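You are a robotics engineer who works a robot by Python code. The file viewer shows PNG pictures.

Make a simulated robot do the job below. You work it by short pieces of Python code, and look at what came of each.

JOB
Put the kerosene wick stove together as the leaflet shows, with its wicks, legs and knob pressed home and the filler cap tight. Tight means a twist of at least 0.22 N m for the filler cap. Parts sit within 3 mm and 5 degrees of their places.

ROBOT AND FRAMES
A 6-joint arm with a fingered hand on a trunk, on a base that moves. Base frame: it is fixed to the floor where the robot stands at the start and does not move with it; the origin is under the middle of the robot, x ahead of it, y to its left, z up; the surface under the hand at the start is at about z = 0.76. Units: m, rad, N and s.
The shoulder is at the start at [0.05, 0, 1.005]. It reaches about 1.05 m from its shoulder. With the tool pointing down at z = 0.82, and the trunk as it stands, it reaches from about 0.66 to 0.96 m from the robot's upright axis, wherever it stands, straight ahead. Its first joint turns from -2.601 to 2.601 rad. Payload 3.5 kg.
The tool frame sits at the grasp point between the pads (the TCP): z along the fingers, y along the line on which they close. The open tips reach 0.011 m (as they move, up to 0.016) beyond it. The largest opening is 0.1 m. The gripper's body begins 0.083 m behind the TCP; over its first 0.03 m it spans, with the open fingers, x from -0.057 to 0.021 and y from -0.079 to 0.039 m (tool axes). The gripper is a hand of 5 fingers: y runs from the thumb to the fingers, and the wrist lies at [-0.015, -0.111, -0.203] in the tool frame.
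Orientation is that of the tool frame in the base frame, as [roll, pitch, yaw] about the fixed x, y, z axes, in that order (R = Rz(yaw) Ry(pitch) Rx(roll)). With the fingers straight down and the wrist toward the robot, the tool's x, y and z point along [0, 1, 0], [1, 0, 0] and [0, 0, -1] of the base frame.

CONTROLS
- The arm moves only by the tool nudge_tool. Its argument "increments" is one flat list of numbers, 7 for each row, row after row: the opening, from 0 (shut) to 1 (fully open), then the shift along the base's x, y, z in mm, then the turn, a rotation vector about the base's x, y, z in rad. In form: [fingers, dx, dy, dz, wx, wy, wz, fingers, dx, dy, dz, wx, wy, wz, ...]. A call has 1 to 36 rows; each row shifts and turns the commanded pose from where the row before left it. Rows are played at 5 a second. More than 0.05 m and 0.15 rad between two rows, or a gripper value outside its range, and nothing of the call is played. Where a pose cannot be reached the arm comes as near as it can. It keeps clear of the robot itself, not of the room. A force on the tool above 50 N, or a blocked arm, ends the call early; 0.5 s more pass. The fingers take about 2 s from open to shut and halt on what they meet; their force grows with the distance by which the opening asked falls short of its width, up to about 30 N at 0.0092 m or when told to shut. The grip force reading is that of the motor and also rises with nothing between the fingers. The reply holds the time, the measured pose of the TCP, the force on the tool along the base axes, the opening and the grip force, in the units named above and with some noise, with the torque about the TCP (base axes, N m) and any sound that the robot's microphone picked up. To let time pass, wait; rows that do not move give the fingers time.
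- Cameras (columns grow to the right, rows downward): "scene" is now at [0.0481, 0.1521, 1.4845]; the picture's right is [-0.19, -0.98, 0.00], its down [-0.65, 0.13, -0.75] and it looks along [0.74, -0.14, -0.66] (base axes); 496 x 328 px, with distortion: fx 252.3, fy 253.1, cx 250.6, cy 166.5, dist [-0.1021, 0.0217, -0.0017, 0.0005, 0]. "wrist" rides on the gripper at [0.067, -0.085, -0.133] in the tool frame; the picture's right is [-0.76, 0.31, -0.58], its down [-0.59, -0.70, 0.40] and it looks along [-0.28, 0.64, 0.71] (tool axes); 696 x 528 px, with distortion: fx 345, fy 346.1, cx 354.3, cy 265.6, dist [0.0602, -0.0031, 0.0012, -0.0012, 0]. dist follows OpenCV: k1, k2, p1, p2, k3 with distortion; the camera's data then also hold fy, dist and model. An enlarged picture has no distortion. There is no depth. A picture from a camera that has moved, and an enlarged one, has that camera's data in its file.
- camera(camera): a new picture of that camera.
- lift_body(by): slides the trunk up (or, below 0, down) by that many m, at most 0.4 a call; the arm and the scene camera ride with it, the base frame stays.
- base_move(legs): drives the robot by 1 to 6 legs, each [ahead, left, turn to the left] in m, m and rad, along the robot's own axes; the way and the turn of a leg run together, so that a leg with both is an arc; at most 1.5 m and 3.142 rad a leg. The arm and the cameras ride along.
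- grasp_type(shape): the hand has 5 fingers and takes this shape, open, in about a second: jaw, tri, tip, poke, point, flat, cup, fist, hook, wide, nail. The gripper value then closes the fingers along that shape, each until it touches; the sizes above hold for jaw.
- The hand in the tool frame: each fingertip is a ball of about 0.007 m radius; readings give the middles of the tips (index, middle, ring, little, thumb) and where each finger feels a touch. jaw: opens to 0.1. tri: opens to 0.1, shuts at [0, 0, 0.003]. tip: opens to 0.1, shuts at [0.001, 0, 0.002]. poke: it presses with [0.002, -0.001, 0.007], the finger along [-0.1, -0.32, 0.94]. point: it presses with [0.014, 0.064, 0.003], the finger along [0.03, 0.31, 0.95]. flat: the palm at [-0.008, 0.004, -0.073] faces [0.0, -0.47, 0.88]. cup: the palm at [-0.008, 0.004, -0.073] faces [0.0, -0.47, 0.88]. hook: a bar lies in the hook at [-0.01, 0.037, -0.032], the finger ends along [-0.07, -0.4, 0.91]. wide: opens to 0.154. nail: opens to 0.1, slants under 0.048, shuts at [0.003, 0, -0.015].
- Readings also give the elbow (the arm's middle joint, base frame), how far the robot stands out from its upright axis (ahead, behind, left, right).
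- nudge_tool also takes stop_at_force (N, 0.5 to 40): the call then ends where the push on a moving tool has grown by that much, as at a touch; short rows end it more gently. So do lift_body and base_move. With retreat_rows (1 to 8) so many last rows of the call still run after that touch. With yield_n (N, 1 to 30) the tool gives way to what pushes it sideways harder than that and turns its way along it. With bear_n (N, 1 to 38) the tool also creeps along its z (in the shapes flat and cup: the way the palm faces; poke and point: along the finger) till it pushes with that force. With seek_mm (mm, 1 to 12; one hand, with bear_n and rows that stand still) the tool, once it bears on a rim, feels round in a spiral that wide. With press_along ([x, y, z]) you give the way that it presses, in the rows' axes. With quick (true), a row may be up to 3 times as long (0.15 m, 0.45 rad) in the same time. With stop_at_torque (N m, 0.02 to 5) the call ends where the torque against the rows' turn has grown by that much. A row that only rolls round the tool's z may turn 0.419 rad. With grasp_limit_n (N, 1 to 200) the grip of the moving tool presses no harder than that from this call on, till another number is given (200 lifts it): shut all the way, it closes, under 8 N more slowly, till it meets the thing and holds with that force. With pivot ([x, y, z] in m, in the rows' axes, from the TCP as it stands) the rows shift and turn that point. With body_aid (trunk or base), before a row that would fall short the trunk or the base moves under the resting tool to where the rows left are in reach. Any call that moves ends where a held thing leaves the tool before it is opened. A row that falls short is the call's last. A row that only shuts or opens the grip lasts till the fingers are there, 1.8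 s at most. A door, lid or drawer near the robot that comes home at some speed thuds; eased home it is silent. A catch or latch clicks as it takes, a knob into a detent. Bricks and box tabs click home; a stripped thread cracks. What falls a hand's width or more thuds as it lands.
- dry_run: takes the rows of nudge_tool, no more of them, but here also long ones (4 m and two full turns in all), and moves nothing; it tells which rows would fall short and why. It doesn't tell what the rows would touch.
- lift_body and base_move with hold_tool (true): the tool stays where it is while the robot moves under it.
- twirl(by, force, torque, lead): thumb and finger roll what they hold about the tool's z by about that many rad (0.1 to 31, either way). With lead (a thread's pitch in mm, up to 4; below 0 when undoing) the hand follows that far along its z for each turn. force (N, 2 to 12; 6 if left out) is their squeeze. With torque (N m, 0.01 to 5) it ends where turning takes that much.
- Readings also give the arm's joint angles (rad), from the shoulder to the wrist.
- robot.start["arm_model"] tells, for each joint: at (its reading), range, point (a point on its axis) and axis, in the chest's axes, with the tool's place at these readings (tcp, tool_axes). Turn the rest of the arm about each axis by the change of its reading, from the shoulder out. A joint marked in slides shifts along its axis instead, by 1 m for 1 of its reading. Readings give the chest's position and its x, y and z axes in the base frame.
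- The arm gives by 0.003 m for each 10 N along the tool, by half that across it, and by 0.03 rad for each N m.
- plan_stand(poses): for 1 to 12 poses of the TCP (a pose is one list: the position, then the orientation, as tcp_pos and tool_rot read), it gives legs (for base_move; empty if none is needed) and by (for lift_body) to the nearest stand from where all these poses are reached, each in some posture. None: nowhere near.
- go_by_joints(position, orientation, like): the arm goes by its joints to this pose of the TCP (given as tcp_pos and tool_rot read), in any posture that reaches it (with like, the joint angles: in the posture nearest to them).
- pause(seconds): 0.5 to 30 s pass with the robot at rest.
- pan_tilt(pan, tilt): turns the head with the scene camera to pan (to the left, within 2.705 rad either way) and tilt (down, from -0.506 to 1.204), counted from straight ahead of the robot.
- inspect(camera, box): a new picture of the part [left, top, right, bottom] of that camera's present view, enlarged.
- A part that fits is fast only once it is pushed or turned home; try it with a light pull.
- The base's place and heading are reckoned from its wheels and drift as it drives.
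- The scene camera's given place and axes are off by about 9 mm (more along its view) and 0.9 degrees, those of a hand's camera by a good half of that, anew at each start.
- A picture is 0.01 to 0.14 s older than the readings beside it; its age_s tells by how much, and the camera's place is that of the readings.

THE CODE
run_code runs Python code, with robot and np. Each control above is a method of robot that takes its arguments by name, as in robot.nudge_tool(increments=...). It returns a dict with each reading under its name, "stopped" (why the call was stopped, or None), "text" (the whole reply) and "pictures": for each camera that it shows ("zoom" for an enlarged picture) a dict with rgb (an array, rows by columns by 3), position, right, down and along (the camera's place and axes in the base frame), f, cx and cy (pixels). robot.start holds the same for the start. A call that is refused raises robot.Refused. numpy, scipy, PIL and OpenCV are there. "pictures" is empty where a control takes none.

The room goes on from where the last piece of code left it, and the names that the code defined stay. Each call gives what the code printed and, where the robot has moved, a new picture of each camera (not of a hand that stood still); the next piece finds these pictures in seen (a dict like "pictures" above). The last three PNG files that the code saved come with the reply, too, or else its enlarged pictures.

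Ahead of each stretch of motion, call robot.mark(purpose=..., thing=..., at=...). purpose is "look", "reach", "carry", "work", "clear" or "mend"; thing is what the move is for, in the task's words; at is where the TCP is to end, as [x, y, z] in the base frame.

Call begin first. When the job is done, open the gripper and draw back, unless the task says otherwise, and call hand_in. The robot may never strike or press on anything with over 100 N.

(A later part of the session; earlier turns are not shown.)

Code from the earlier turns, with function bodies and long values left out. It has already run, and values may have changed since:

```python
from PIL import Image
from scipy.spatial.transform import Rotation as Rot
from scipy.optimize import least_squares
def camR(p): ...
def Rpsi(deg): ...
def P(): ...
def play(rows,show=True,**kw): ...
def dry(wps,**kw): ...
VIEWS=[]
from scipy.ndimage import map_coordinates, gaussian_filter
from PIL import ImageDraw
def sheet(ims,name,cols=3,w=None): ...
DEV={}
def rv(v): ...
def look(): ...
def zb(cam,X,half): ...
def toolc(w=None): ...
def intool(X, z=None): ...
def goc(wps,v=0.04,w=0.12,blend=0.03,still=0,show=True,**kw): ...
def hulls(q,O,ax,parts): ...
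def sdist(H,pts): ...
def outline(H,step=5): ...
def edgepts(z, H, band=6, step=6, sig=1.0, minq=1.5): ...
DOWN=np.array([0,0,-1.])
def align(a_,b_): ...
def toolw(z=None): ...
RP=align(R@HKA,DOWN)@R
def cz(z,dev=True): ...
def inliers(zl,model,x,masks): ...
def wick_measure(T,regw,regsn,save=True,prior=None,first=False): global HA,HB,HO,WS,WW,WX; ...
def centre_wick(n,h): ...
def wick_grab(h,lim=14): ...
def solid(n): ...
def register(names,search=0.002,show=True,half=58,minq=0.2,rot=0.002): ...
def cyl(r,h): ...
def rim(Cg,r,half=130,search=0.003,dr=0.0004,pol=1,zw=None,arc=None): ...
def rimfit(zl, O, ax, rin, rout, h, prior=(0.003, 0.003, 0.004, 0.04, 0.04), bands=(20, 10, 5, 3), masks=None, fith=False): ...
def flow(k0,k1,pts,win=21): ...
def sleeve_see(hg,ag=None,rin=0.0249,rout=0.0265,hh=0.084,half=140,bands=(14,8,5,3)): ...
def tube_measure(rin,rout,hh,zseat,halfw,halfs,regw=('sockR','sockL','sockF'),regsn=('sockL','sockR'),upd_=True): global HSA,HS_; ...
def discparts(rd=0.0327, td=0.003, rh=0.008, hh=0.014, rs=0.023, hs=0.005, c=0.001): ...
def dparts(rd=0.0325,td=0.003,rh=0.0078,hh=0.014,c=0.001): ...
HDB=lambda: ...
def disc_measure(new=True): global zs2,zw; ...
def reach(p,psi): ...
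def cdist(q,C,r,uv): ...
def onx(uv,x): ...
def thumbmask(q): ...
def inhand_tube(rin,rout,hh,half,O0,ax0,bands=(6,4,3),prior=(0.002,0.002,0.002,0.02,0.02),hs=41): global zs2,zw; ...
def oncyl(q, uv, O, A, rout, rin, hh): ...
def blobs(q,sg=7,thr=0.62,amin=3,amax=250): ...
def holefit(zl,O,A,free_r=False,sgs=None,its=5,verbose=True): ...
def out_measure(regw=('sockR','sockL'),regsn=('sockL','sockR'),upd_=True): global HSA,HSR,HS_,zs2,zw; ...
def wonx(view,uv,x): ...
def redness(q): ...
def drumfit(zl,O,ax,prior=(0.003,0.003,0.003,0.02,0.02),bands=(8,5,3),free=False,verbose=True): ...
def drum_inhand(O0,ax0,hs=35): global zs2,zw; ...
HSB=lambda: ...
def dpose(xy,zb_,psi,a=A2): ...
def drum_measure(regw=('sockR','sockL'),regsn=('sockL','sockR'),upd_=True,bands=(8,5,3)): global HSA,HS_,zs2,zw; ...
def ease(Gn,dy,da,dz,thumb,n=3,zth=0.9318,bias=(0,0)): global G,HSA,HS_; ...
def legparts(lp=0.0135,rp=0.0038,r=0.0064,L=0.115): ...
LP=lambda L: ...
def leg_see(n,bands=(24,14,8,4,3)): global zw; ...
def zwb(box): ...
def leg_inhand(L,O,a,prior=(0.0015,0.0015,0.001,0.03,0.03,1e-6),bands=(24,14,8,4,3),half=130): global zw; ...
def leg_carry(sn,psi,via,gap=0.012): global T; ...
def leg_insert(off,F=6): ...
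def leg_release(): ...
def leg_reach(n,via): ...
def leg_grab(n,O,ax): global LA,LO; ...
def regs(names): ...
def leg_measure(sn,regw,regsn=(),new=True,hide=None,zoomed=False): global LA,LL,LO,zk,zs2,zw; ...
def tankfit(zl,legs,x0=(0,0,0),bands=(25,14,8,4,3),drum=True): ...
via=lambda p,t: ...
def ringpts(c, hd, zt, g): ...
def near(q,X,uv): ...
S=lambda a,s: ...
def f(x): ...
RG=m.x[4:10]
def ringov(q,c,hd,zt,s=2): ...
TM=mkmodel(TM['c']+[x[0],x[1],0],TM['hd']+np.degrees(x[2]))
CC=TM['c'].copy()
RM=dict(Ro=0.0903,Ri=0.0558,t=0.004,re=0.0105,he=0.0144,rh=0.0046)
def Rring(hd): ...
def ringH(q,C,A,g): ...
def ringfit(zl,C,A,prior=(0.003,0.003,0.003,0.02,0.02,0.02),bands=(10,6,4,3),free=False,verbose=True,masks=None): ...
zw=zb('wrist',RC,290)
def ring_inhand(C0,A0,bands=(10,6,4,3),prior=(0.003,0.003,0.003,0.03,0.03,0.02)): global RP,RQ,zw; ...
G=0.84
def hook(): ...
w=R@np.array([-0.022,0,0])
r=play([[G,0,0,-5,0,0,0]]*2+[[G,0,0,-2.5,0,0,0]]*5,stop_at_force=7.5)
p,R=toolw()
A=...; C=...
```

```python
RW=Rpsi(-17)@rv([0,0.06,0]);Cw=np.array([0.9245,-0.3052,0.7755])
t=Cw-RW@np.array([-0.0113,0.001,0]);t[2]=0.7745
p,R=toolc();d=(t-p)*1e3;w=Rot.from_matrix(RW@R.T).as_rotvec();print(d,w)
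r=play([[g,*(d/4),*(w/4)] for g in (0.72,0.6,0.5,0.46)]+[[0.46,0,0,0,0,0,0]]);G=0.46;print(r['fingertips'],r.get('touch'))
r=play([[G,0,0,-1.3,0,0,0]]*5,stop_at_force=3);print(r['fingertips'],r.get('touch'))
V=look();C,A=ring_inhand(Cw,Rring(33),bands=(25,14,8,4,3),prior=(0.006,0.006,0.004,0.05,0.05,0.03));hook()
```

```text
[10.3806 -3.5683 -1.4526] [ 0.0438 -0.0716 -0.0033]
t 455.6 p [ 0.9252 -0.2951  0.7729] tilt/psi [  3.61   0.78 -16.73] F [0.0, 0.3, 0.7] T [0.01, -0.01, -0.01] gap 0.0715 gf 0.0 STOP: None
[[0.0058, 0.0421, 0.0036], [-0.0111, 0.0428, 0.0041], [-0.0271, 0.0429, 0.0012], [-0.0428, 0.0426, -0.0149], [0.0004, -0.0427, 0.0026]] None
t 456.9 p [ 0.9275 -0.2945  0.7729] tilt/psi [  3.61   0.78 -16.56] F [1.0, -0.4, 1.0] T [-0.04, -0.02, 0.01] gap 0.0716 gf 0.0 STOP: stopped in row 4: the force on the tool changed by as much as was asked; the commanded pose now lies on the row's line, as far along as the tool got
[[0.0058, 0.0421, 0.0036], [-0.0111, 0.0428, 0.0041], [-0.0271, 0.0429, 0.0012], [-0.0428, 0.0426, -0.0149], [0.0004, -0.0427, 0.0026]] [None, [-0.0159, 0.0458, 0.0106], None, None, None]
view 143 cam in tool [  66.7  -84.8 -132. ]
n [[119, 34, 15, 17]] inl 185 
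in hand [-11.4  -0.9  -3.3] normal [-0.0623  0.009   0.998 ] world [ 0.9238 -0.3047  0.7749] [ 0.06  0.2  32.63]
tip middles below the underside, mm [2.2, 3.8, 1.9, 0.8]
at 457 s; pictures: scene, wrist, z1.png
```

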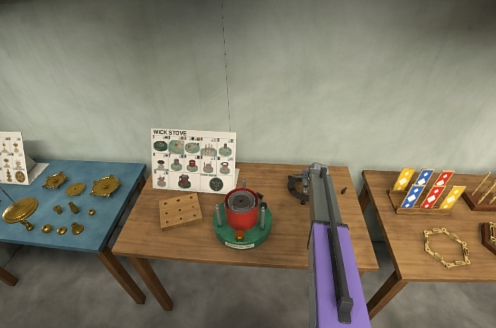

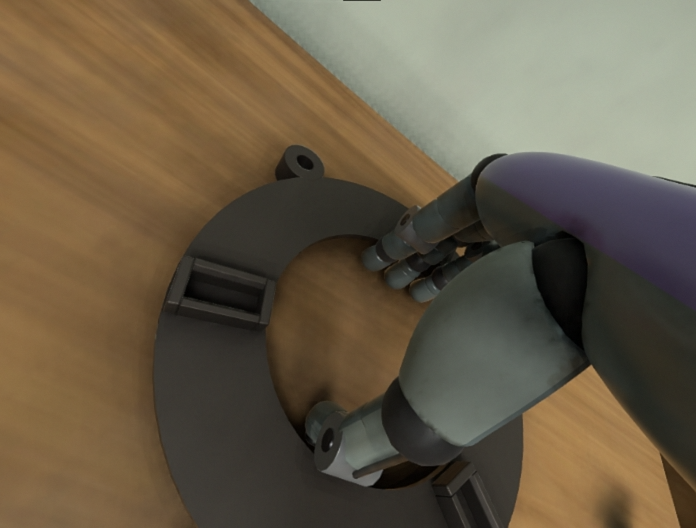

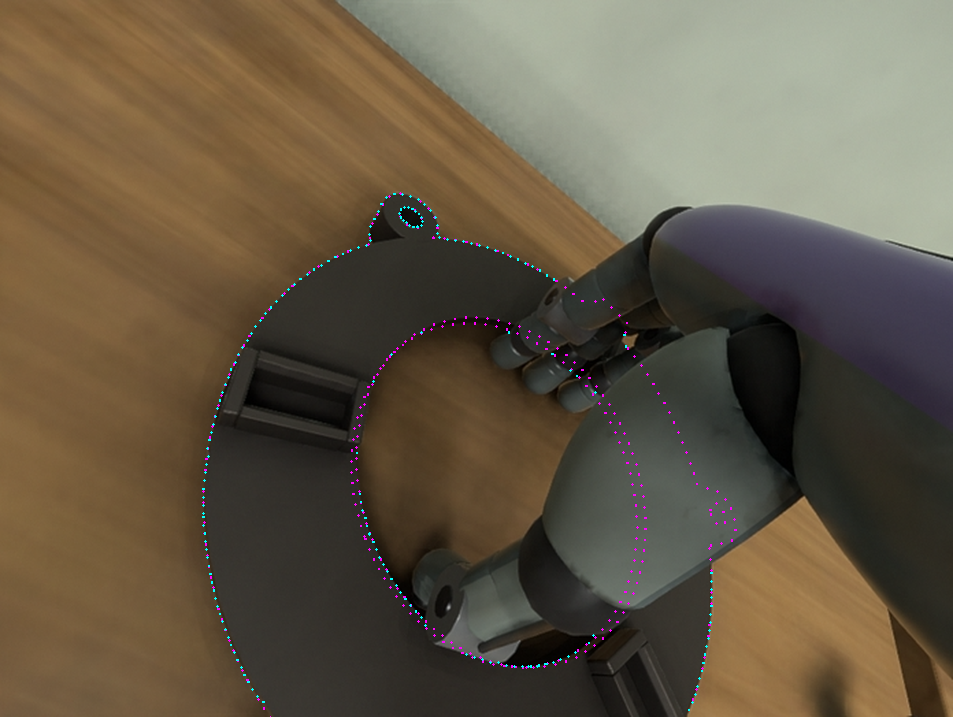

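```python
def spread(Gn,dy,dz,tilt,n=3):
    global G,C,A
    p,R=toolc();u=R[:,1].copy();u[2]=0;u/=np.linalg.norm(u);d=u*dy+[0,0,-dz];w=R@np.array([tilt,0,0])
    r=play([[Gn,*(d/n),*(w/n)]]*n+[[Gn,0,0,0,0,0,0]]);G=Gn;print(r['fingertips'],r.get('touch'))
    V=look();C,A=ring_inhand(C,A,bands=(25,14,8,4,3),prior=(0.006,0.006,0.004,0.05,0.05,0.03));hook();return r
r=spread(0.66,-5,3.6,0.012)
```

```text
t 458.1 p [ 0.9208 -0.2949  0.7744] tilt/psi [  3.95   1.12 -17.1 ] F [-2.4, 0.7, 10.4] T [0.0, 0.01, -0.16] gap 0.1 gf 0.2 STOP: None
[[0.0058, 0.0531, 0.0012], [-0.0098, 0.0535, 0.0054], [-0.0275, 0.052, 0.002], [-0.0437, 0.0546, -0.0211], [-0.0013, -0.0439, 0.007]] [[0.0092, 0.0592, 0.0022], [-0.0112, 0.0625, -0.0131], [-0.0287, 0.0578, -0.0011], None, [-0.0002, -0.0517, 0.0019]]
view 144 cam in tool [  67.5  -84.8 -132.8]
n [[124, 42, 20, 16]] inl 196 
in hand [-9.9  4.4 -3. ] normal [-0.0793  0.0221  0.9966] world [ 0.9226 -0.3041  0.7766] [-0.51  0.45 32.57]
tip middles below the underside, mm [0.0, 5.4, 3.4, 4.2]
at 458 s; pictures: scene, wrist, z1.png
```

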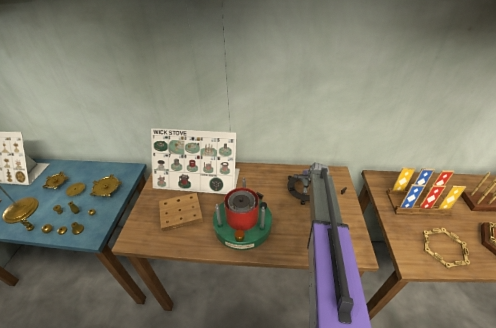

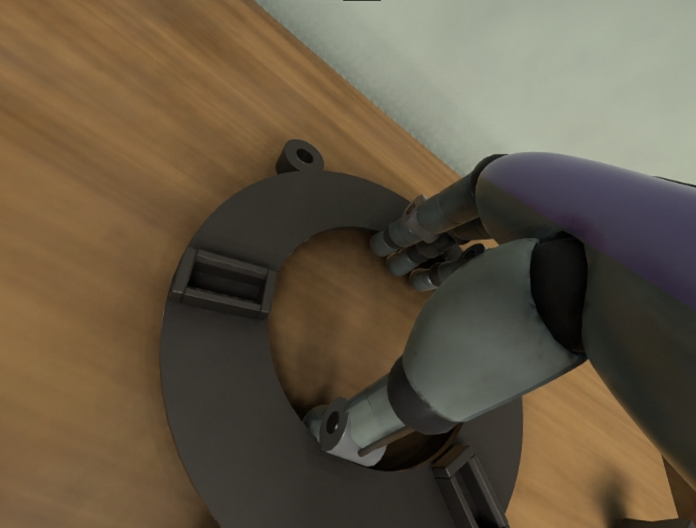

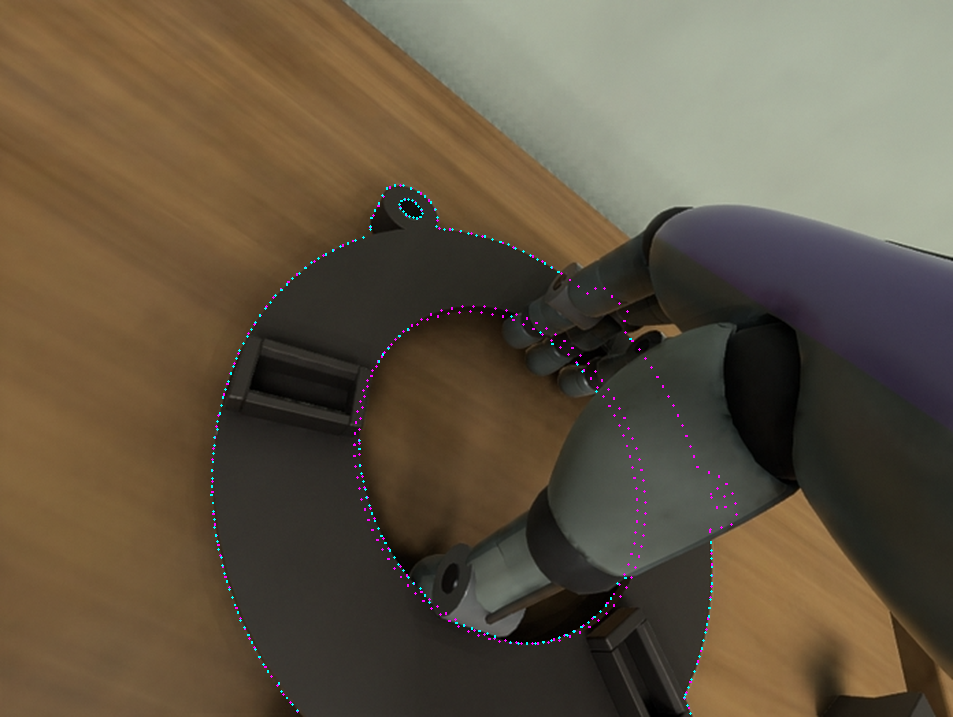

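```python
r=spread(0.8,-6,0,0.04)
```

```text
t 459.5 p [ 0.915  -0.2909  0.7722] tilt/psi [  4.31   3.92 -16.77] F [-4.1, 0.5, 8.6] T [0.23, 0.2, -0.02] gap 0.1288 gf 1.2 STOP: None
[[0.0051, 0.0595, -0.0054], [-0.0097, 0.0588, -0.0015], [-0.0263, 0.058, -0.0033], [-0.0438, 0.0641, -0.0289], [-0.0015, -0.0387, 0.0073]] [[0.0086, 0.0651, -0.0067], [-0.0117, 0.0679, -0.0171], [-0.0279, 0.0642, -0.0049], None, [-0.0034, -0.0464, 0.0003]]
view 145 cam in tool [  65.6  -85.9 -132.2]
n [[121, 37, 23, 16]] inl 189 
in hand [ -9.8  11.2 -10.1] normal [-0.0622 -0.0148  0.998 ] world [ 0.9227 -0.3042  0.7803] [ 3.96  2.43 33.33]
tip middles below the underside, mm [-1.0, 3.9, 3.1, 13.6]
at 459 s; pictures: scene, wrist, z1.png
```

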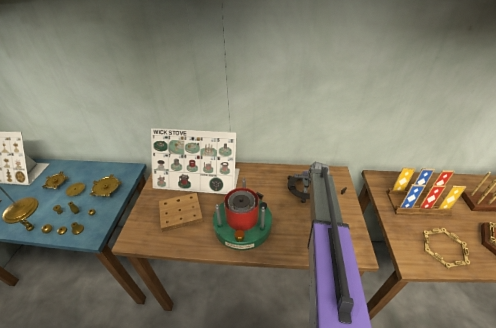

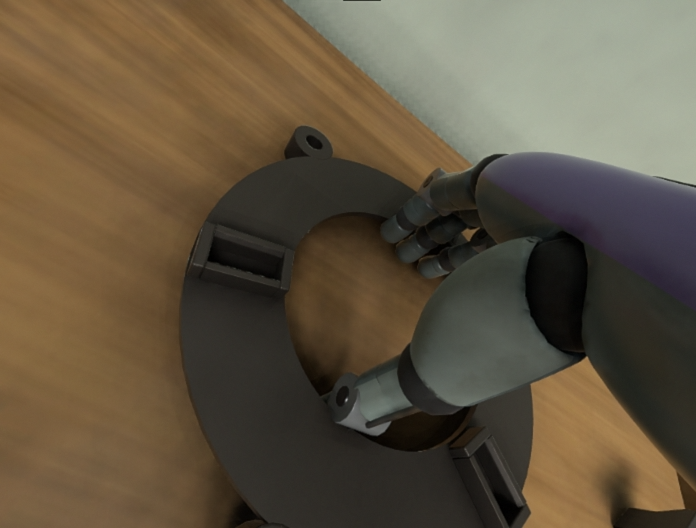

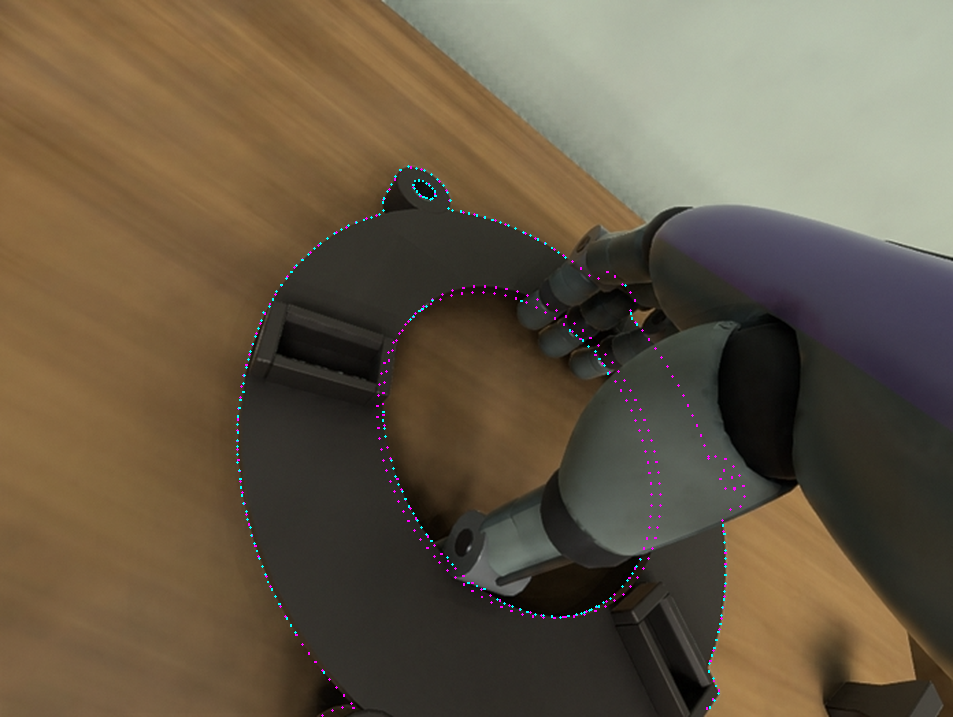

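```python
robot.mark(purpose='carry',thing='ring',at=[float(CC[0]),float(CC[1]),0.948])
p,R=toolc();w=Rot.from_matrix(align(A[:,2],np.array([0,0,1.]))).as_rotvec()*0.9;G=0.87
r=play([[G,0,0,3,0,0,0],[G,0,0,5,0,0,0],[G,0,0,8,*(w/2)],[G,0,0,8,*(w/2)],[G,0,0,0,0,0,0]]);print(r['fingertips'],r.get('touch'))
V=look();p,R=toolw();C,A=ring_inhand(p+R@(RP+[0,0.003,-0.002]),R@RQ,bands=(25,14,8,4,3),prior=(0.006,0.006,0.004,0.05,0.05,0.03));hook()
```

```text
t 461.0 p [ 0.9153 -0.2918  0.7915] tilt/psi [  3.67  -0.21 -16.9 ] F [0.4, -0.3, -4.6] T [0.07, 0.12, 0.01] gap 0.1356 gf 0.1 STOP: None
[[0.0061, 0.0648, -0.0074], [-0.0103, 0.0657, -0.0046], [-0.0254, 0.064, -0.006], [-0.0433, 0.0681, -0.0331], [0.0009, -0.0425, 0.0064]] [[0.0081, 0.0707, -0.0077], [-0.0092, 0.0736, -0.009], [-0.0276, 0.0686, -0.0088], None, [0.002, -0.0397, -0.0146]]
view 146 cam in tool [  66.3  -83.4 -133.2]
n [[142, 28, 31, 40]] inl 221 
in hand [ -6.7  21.  -16.5] normal [-0.0545 -0.0216  0.9983] world [ 0.9348 -0.3051  0.8079] [ 1.12  0.37 30.81]
tip middles below the underside, mm [3.5, 7.1, 6.6, 19.9]
at 461 s; pictures: scene, wrist, z1.png
```

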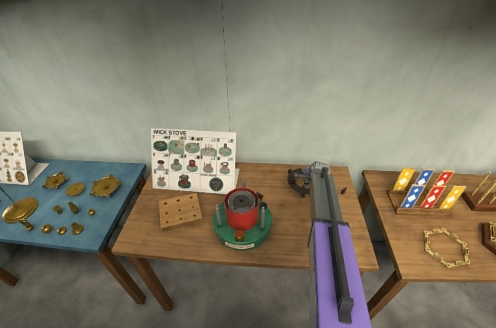

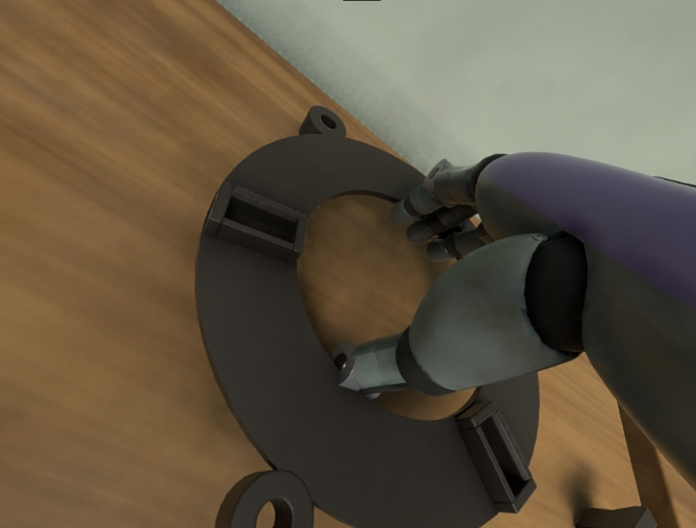

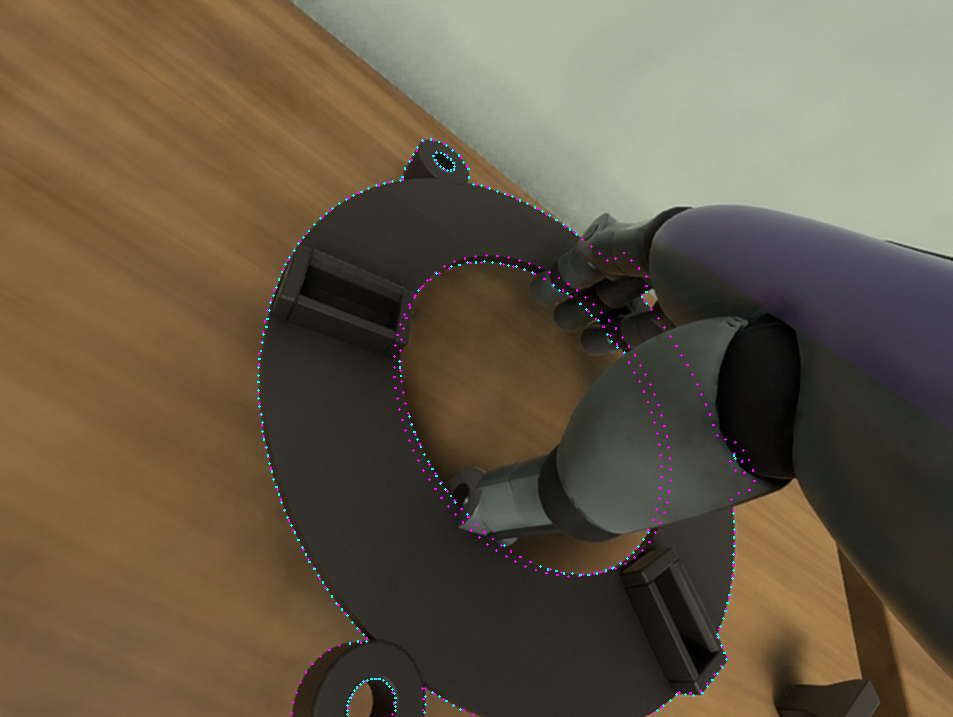

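```python
rr=robot.camera(camera='wrist');print(rr['text'][:900])
V=look();p,R=toolw();C,A=ring_inhand(p+R@RP,R@RQ,bands=(14,8,4,3),prior=(0.006,0.006,0.004,0.05,0.05,0.03))
zs2=zb('scene',C,35);C2,A2,ims=ringfit([zw,zs2],C,A,bands=(8,5,3));print(C2,Rot.from_matrix(A2).as_euler('xyz',degrees=True));sheet(ims,'z1.png')
```

```text
taken
view 147 cam in tool [  66.3  -83.4 -133.2]
n [[145, 30, 32, 43]] inl 229 
in hand [ -6.7  21.  -16.5] normal [-0.0534 -0.0228  0.9983] world [ 0.9348 -0.3051  0.8079] [ 1.21  0.37 30.79]
n [[143, 31, 30, 41], [71, 17, 16, 28]] inl 310 
[ 0.9347 -0.3052  0.8078] [ 1.0638  0.2759 30.9047]
at 461 s; pictures: z1.png
```

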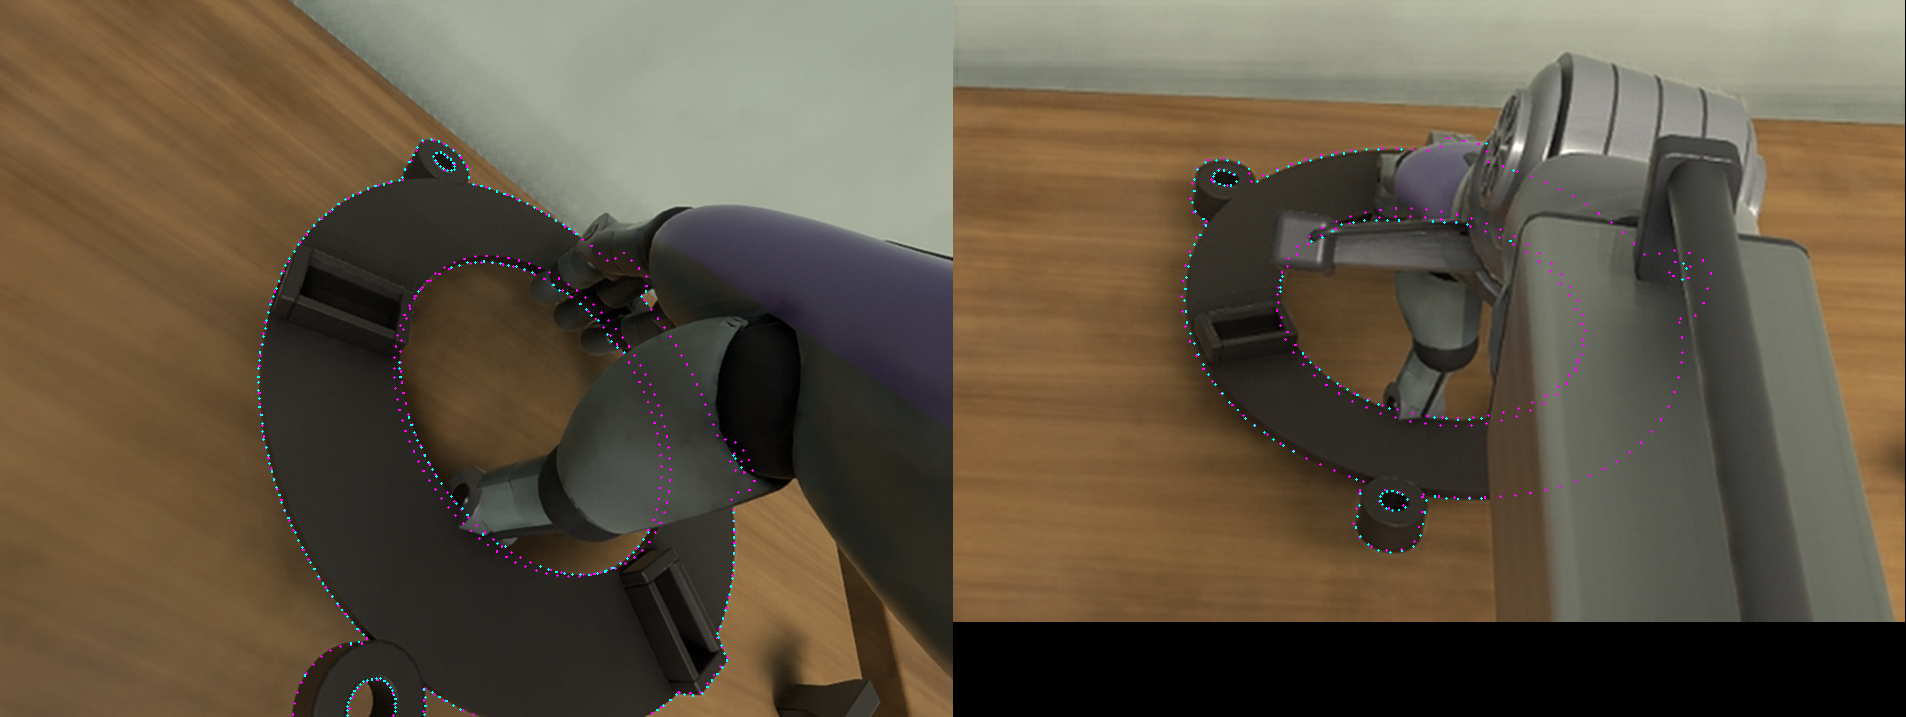

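```python
def ringpose(c,hd,zt):
    Rw=Rring(hd)@RQ.T;return (np.r_[c[:2],zt]-Rw@RP,Rw,G)
HDT=TM['hd']+120;print(HDT)
wps=[ringpose((0.92,-0.285),38,0.88),ringpose((0.86,-0.17),66,0.985),ringpose(CC[:2]+[0.008,-0.018],HDT-3,0.995),ringpose(CC,HDT,0.979)]
dry(wps)
r=goc(wps,v=0.034,w=0.11,blend=0.025,still=1);print(r['fingertips'],r.get('touch'))
V=look();regs([]);p,R=toolw();zw=zb('wrist',p+R@RP,348);zs2=zb('scene',CC+[0,0,0.09],41)
C,A,ims=ringfit([zw],p+R@RP,R@RQ,bands=(14,8,4,3),prior=(0.004,0.004,0.004,0.04,0.04,0.03));RP=intool(C,zw);RQ=R.T@A;print(RP*1e3,-RQ[:,2]);hook()
C2,A2,ims2=ringfit([zs2],C,A,bands=(8,5,3),prior=(0.004,0.004,0.0015,0.01,0.01,0.03))
for c_,a_ in ((C,A),(C2,A2)): print((c_-CC)*1e3,Rot.from_matrix(a_).as_euler('xyz',degrees=True)-[0,0,HDT])
sheet([ims[0],ims2[0]],'z1.png')
```

```text
103.44626533917713
every row is in reach
fingertips at the last pose, as now bent (base frame): [[0.787, 0.09, 0.977], [0.801, 0.082, 0.973], [0.812, 0.071, 0.972], [0.827, 0.059, 0.996], [0.728, 0.003, 0.956]]
t 465.5 p [0.751  0.0289 0.9624] tilt/psi [ 2.75 -1.64 55.97] F [-0.3, 0.0, -5.4] T [0.03, 0.07, 0.03] gap 0.1304 gf 0.6 STOP: None
   cam-based [0.7505 0.0292 0.9634] [ 2.79 -1.59 56.06] err mm [-1.6  0.6  1. ]
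[[0.005, 0.0578, -0.0046], [-0.0106, 0.0597, -0.0022], [-0.0256, 0.0593, -0.0039], [-0.0433, 0.0681, -0.0331], [-0.0023, -0.0356, 0.0057]] [[0.0084, 0.0657, -0.006], [-0.0118, 0.0684, -0.0171], [-0.028, 0.0659, -0.0071], None, [-0.0042, -0.0466, -0.0174]]
view 148 cam in tool [  65.9  -85.  -134.1]
scene reg: default
n [[61, 7, 19, 25]] inl 79 
[-8.4612 21.1582 -1.0006] [-0.186   0.0247  0.9822]
tip middles below the underside, mm [-9.1, -3.8, -2.7, 0.0]
n [[14, 7, 6, 6]] inl 26 
[ -0.6056   0.6397 107.1528] [-7.4101  4.1369  2.3582]
[ -2.4047   3.4679 107.0894] [-1.7448  2.5784  1.5132]
at 465 s; pictures: scene, wrist, z1.png
```

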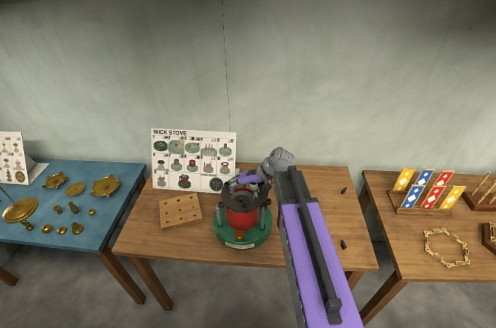

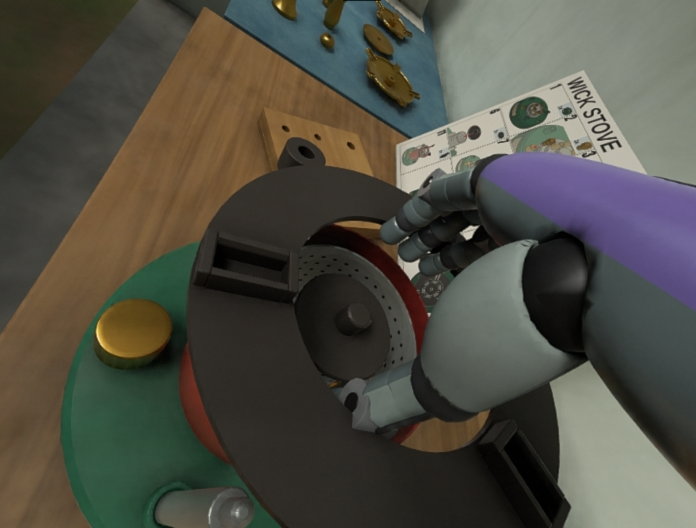

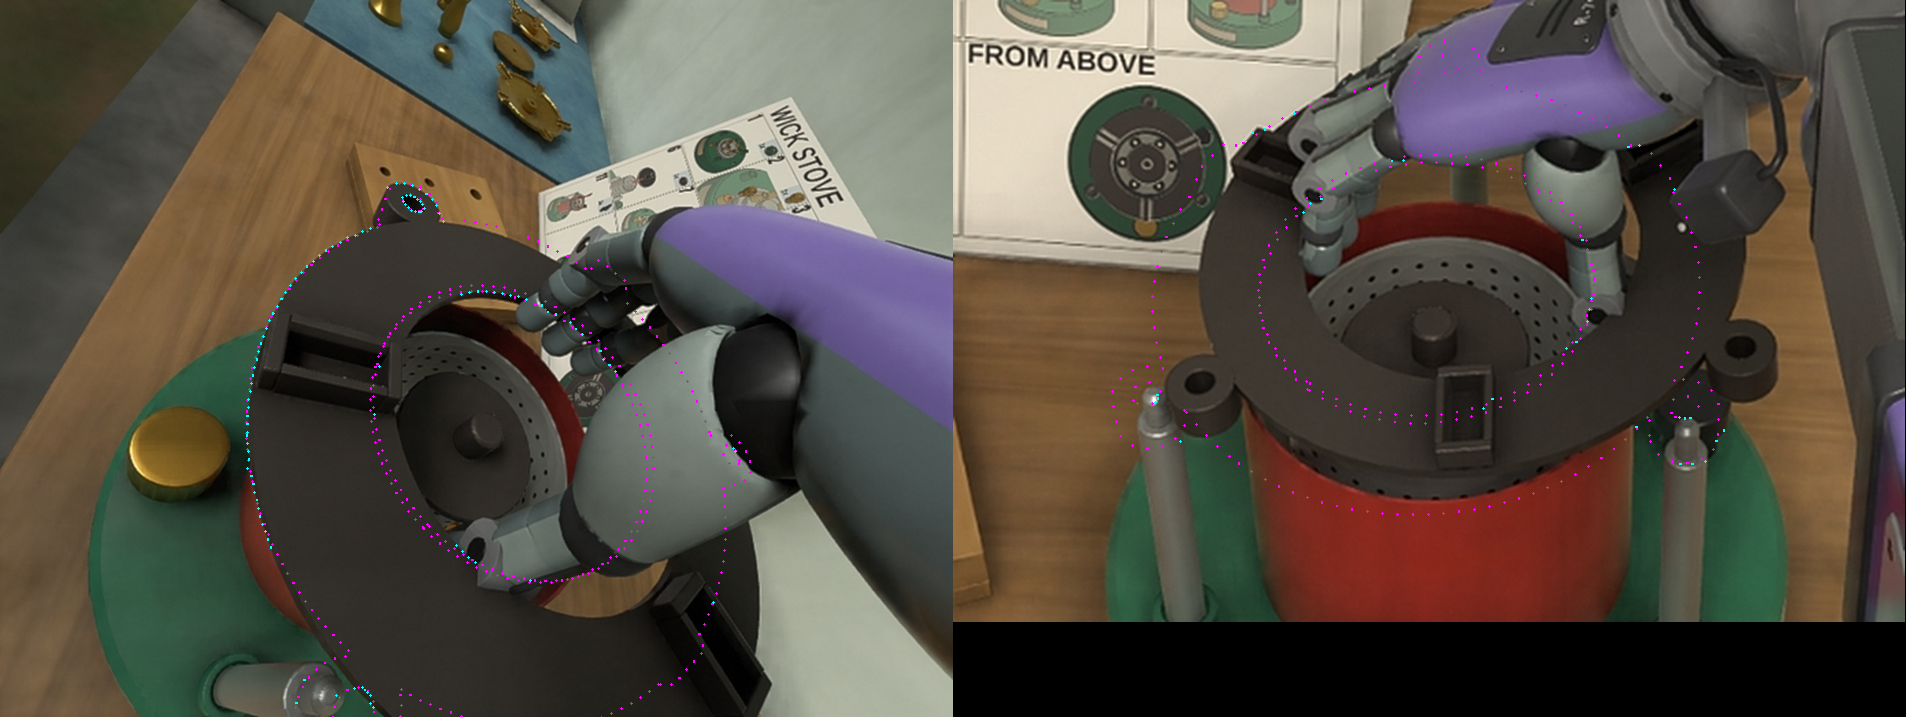

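```python
qw=cz(zw);qs=cz(zs2)
def ringfeat(C,A):
    E,B=ringpts([0,0],0,0,RG);return C+E@A.T,C+B.reshape(-1,3)@A.T
def ringinit(C,A,obs):
    def f(x):
        E,B=ringfeat(C+x[:3],rv(x[3:])@A);return np.concatenate([near(q,E if k=='e' else B,uv) for q,k,uv in obs])
    m=least_squares(f,np.zeros(6),loss='soft_l1',x_scale=[1e-3]*3+[1e-2]*3);print('init res',np.abs(m.fun).round(1));return C+m.x[:3],rv(m.x[3:])@A
p,R=toolw();C0=p+R@np.array([-0.011,0.0105,-0.014]);A0=align(np.array([0,0,1.]),-R@np.array([-0.06,-0.06,1])/1.0036)@Rring(HDT)
C0,A0=ringinit(C0,A0,[(qw,'e',S([(413,204)],1.37)),(qw,'b',S([(290,316),(271,389),(697,573),(770,684)],1.37)),(qs,'e',S([(1200-953,383),(1740-953,348)],1.92)),(qs,'b',S([(1437-953,368),(1490-953,367),(1491-953,451),(1436-953,453)],1.92))])
def ringrep(C,A,tag):
    e=Rot.from_matrix(A).as_euler('xyz',degrees=True);print(tag,'centre',((C-np.r_[CC[:2],0.9545])*1e3).round(1),'up',A[:,2].round(4),'yaw err',round(e[2]-HDT,2))
    E,_=ringfeat(C,A);E=E-A[:,2]*RM['he']
    for n,e_ in zip(('sockL','sockR','sockF'),E): print('    ',n,'eye foot - pin top',((e_-np.r_[TM[n][:2],0.9537])*1e3).round(1))
C,A,ims=ringfit([zw],C0,A0,bands=(8,5,3));RP=intool(C,zw);RQ=R.T@A;print(RP*1e3,-RQ[:,2]);hook();ringrep(C,A,'wrist')
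C2,A2,ims2=ringfit([zs2],C,A,bands=(8,5,3),prior=(0.003,0.003,0.001,0.005,0.005,0.02));ringrep(C2,A2,'scene')
sheet([ims[0],ims2[0]],'z1.png')
```

```text
init res [2.  0.6 5.1 1.7 0.  7.4 1.7 1.7 0.5 1.9 1.2 0.2 0.4 0.2 0.2 1.2 1.2 0.1 0.9 1.4 0.2 0.6]
n [[129, 40, 25, 17]] inl 208 
[-11.3451  10.8549 -15.3017] [-0.1232 -0.1029  0.987 ]
tip middles below the underside, mm [-0.3, 3.8, 4.0, 20.4]
wrist centre [ -3.6 -10.2  23.9] up [-0.0201  0.1043  0.9943] yaw err 5.08
     sockL eye foot - pin top [-11.6 -14.7  -0.1]
     sockR eye foot - pin top [  2.9 -17.5  16.8]
     sockF eye foot - pin top [-1.2 -3.1 14.4]
n [[79, 29, 8, 30]] inl 144 
scene centre [ -2.6 -11.7  23.9] up [-0.019   0.1053  0.9943] yaw err 4.68
     sockL eye foot - pin top [-10.  -15.9  -0.2]
     sockR eye foot - pin top [  3.3 -18.4  16.8]
     sockF eye foot - pin top [-0.4 -5.2 14.3]
at 465 s; pictures: z1.png
```

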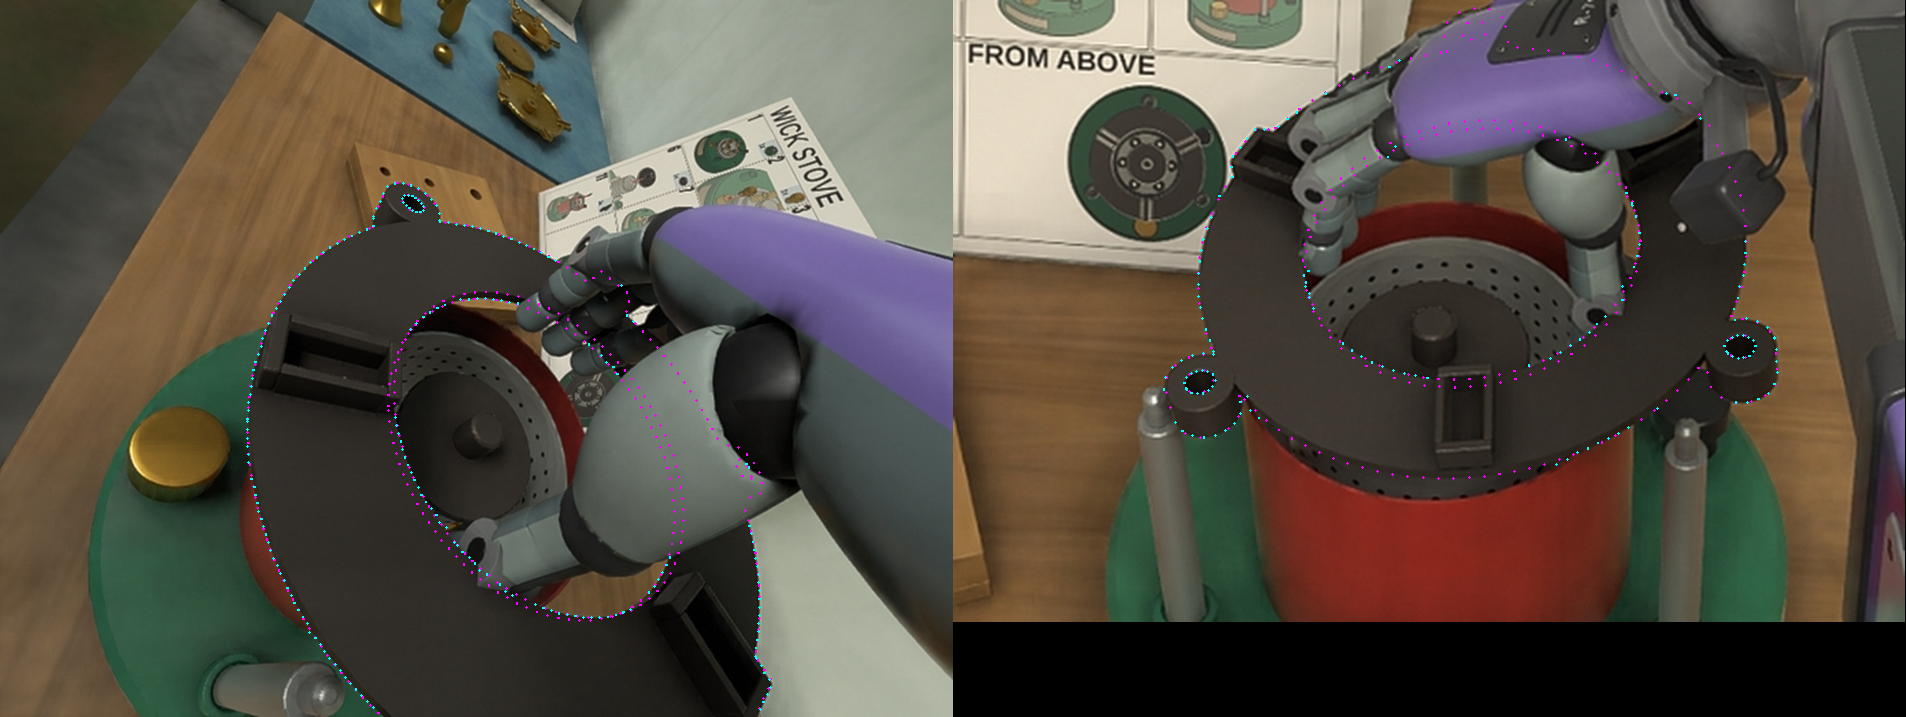

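```python
def reg2(z,bands=(12,7,4,3)):
    k=len(VIEWS)-1;DEV.pop(k,None);q0=cz(z,False);x=np.array([0,-0.0015,-0.0013,0.002,-0.0027,-0.0025]);x0=x.copy()
    M=[(np.r_[TM[n][:2],0.9537],DOWN,LP(0.114)) for n in ('sockR','sockL')]+[(np.r_[TM['neck'][:2],0.8467],DOWN,[[(0,0.018),(0.001,0.019),(0.02,0.019)]])]
    def cam(x):
        Rq=rv(x[3:])@camR(q0);q=dict(q0);q.update(position=q0['position']+x[:3],right=Rq[:,0],down=Rq[:,1],along=Rq[:,2]);return q
    im=gaussian_filter(q0['rgb'].astype(float),(1,1,0))
    for b in bands:
        q=cam(x);p,R=toolc(z);Ho=ringH(cz(z,False),p+R@RP,R@RQ,RM)[0];E=[]
        for m in M:
            e=edgepts(q,hulls(q,*m),band=b,step=4);E.append(e[sdist(Ho,e)>4] if len(e) else e)
        f=lambda x:np.concatenate([sdist(hulls(cam(x),*m),e) for m,e in zip(M,E) if len(e)]+[(x-x0)/np.array([0.001]*3+[0.003]*3)*3])
        x=least_squares(f,x,loss='cauchy',f_scale=max(0.7,b/4),x_scale=1e-3).x
    DEV[k]=x;print('reg2',(x*1e3).round(1),[len(e) for e in E]);return M
def ring_measure(bands=(14,8,5,3)):
    global RP,RQ,zw,zs2,C,A,C2,A2
    V=look();regs([]);p,R=toolc();zw=zb('wrist',p+R@RP,348);zs2=zb('scene',CC+[0,0,0.09],41)
    C,A,ims=ringfit([zw],p+R@RP,R@RQ,bands=bands,prior=(0.004,0.004,0.004,0.04,0.04,0.03));RP=intool(C,zw);RQ=R.T@A;print('in hand',(RP*1e3).round(1),(-RQ[:,2]).round(4));hook()
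    M=reg2(zw);p,R=toolw();C,A=p+R@RP,R@RQ;ringrep(C,A,'wrist')
    C2,A2,ims2=ringfit([zs2],C,A,bands=(8,5,3),prior=(0.003,0.003,0.0003,0.002,0.002,0.02));ringrep(C2,A2,'scene')
    for im,z,s in ((ims[0],zw,1.37),(ims2[0],zs2,1.92)):
        d=ImageDraw.Draw(im);q=cz(z)
        for m in M:
            for u,v in (outline(hulls(q,*m),6)+0.5)*s-0.5: d.ellipse([u-.8,v-.8,u+.8,v+.8],fill='yellow')
    sheet([ims[0],ims2[0]],'z1.png')
p,R=toolc();Cm=(C+C2)/2;Am=rv(Rot.from_matrix(A2@A.T).as_rotvec()/2)@A
dR=Rring(HDT)@Am.T;w=Rot.from_matrix(dR).as_rotvec();d1=(Cm+dR@(p-Cm)-p)*1e3;d2=(np.r_[CC[:2],0.9735]-Cm)*1e3-[0,0.3,0];print(w,d1,d2)
r=play([[G,*(d1*f1+d2*f2),*(w*f1)] for f1,f2 in ((0.25,0),(0.35,0),(0.3,0.25),(0.1,0.45),(0,0.3))]+[[G,0,0,0,0,0,0]]);print(r['fingertips'],r.get('touch'))
ring_measure()
```

```text
[ 0.1058  0.0151 -0.0843] [-0.201   2.9616  0.279 ] [ 3.1277 10.6514 -4.8775]
t 466.9 p [0.7537 0.0423 0.9585] tilt/psi [ 6.97 -5.89 51.03] F [-0.6, 0.1, -6.1] T [-0.02, 0.09, 0.01] gap 0.1304 gf 0.6 STOP: None
[[0.005, 0.0578, -0.0046], [-0.0106, 0.0597, -0.0022], [-0.0256, 0.0593, -0.0039], [-0.0433, 0.0681, -0.0331], [-0.0024, -0.0376, 0.0058]] [[0.0086, 0.0649, -0.0067], [-0.0122, 0.0684, -0.0172], [-0.028, 0.064, -0.0066], None, [-0.0046, -0.0463, -0.0167]]
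view 149 cam in tool [  65.2  -84.9 -132.9]
scene reg: default
n [[129, 37, 25, 19]] inl 209 
in hand [-11.3  10.8 -15.3] [-0.1244 -0.1035  0.9868]
tip middles below the underside, mm [-0.3, 3.8, 4.0, 20.7]
reg2 [ -1.3 -13.8  27.7   2.   -2.6  -2.5] [4, 0, 46]
wrist centre [ -0.9 -14.2  46.7] up [-0.0035  0.0003  1.    ] yaw err -0.03
     sockL eye foot - pin top [ -0.8 -14.2  33. ]
     sockR eye foot - pin top [ -0.8 -14.1  32.9]
     sockF eye foot - pin top [ -0.8 -14.2  33.4]
n [[18, 8, 0, 0]] inl 19 
scene centre [  0.6 -16.4  46.7] up [-0.0035  0.0001  1.    ] yaw err 3.18
     sockL eye foot - pin top [ -4.7 -17.8  33. ]
     sockR eye foot - pin top [  4.5 -20.3  32.9]
     sockF eye foot - pin top [  2.1 -11.1  33.4]
at 467 s; pictures: scene, wrist, z1.png
```

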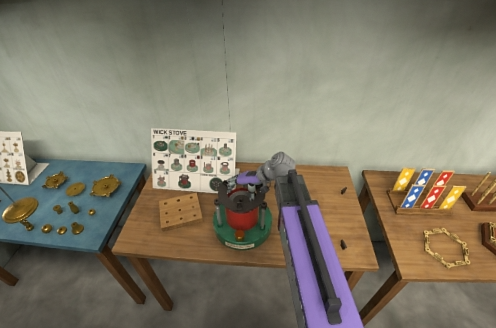

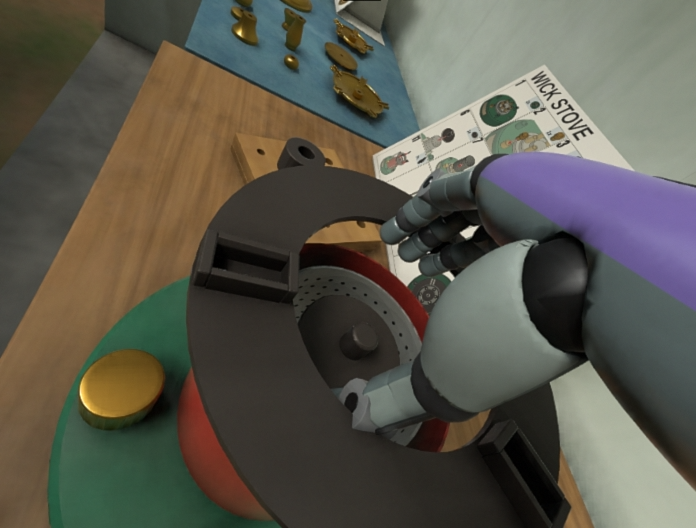

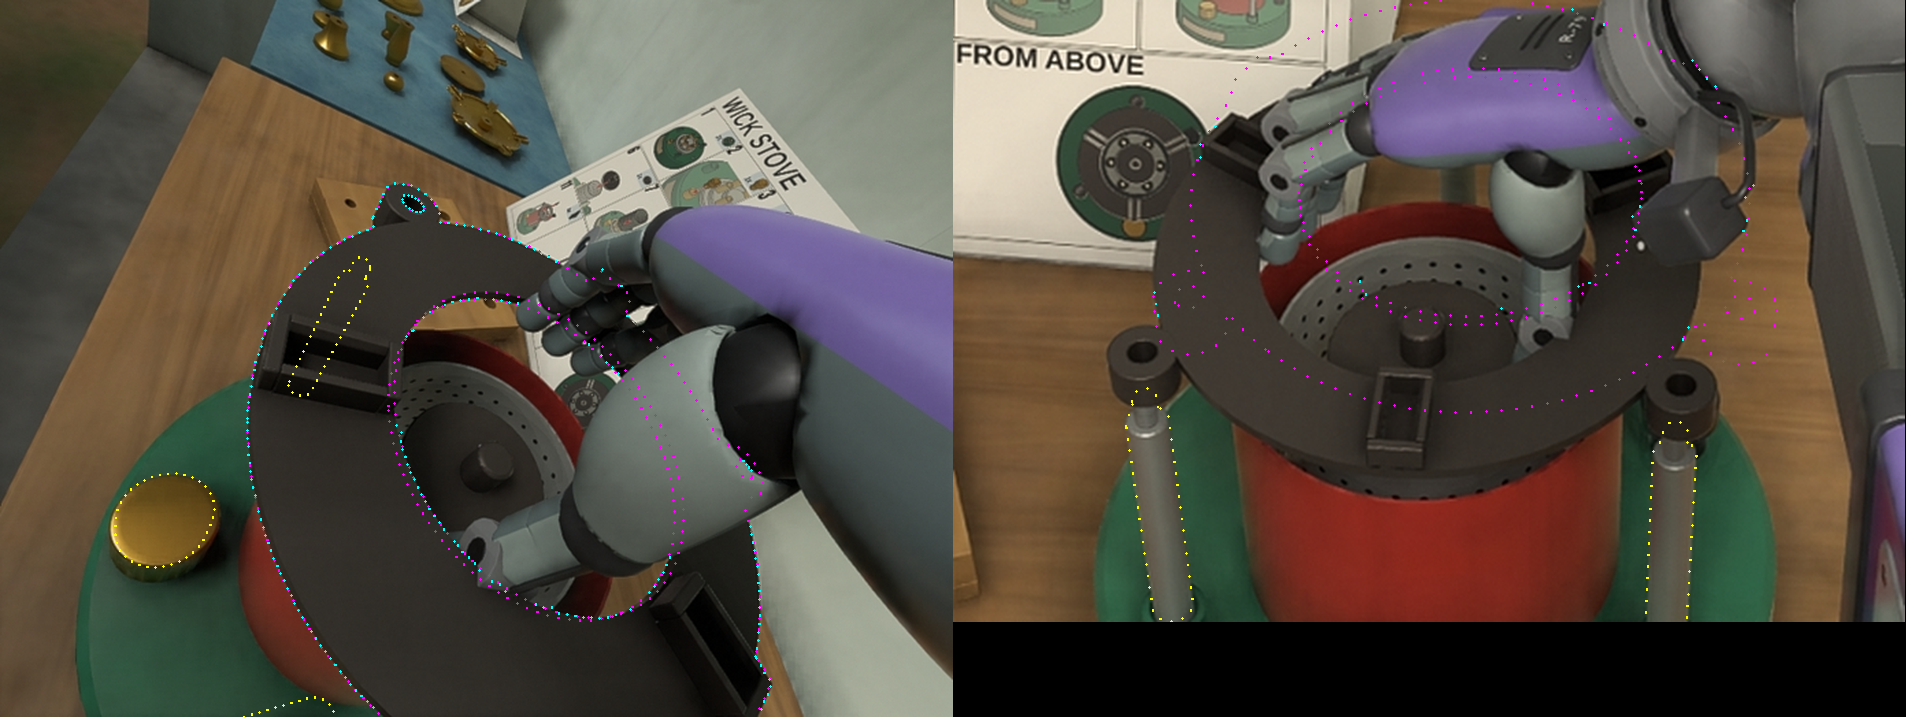

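```python
DEF=np.array([0.0001,-0.0016,-0.0013,0.002,-0.0028,-0.0025])
def ring_measure(new=True,bands=(14,8,5,3)):
    global RP,RQ,zw,zs2,C,A,C2,A2
    if new: V=look()
    regs([]);DEV[len(VIEWS)-1]=DEF.copy();p,R=toolw();zw=zb('wrist',p+R@RP,348);zs2=zb('scene',CC+[0,0,0.09],41)
    C,A,ims=ringfit([zw],p+R@RP,R@RQ,bands=bands,prior=(0.004,0.004,0.004,0.04,0.04,0.03));RP=intool(C,zw);RQ=R.T@A;print('in hand',(RP*1e3).round(1),(-RQ[:,2]).round(4),'tool cam-reading',((toolc()[0]-P())*1e3).round(1));hook()
    ringrep(C,A,'wrist')
    C2,A2,ims2=ringfit([zs2],C,A,bands=(8,5,3),prior=(0.003,0.003,0.00003,0.002,0.002,0.02));ringrep(C2,A2,'scene')
    d=ImageDraw.Draw(ims2[0]);q=cz(zs2)
    for n in ('sockL','sockR'):
        for u,v in (outline(hulls(q,np.r_[TM[n][:2],0.9537],DOWN,LP(0.114)),6)+0.5)*1.92-0.5: d.ellipse([u-.8,v-.8,u+.8,v+.8],fill='yellow')
    zl=[zb('scene',np.r_[TM[n][:2],0.957],12) for n in ('sockL','sockR')]
    sheet([ims2[0]]+[Image.fromarray(z['rgb']).resize((952,622),Image.LANCZOS) for z in zl]+[ims[0].resize((826,622))],'z1.png',cols=2)
ring_measure(False)
```

```text
scene reg: default
n [[128, 36, 24, 17]] inl 205 
in hand [-11.3  10.8 -15.3] [-0.1246 -0.1034  0.9868] tool cam-reading [ 0.2 -0.3 -0.2]
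tip middles below the underside, mm [-0.3, 3.8, 4.0, 20.7]
wrist centre [ 0.5 -2.  17.7] up [-0.0038  0.0004  1.    ] yaw err -0.03
     sockL eye foot - pin top [ 0.6 -2.   4. ]
     sockR eye foot - pin top [ 0.5 -2.   3.9]
     sockF eye foot - pin top [ 0.6 -2.1  4.5]
n [[74, 26, 7, 29]] inl 136 
scene centre [ 1.7 -1.5 17.7] up [-0.0038  0.0005  1.    ] yaw err -0.01
     sockL eye foot - pin top [ 1.7 -1.5  4. ]
     sockR eye foot - pin top [ 1.7 -1.5  3.9]
     sockF eye foot - pin top [ 1.7 -1.5  4.5]
at 467 s; pictures: z1.png
```

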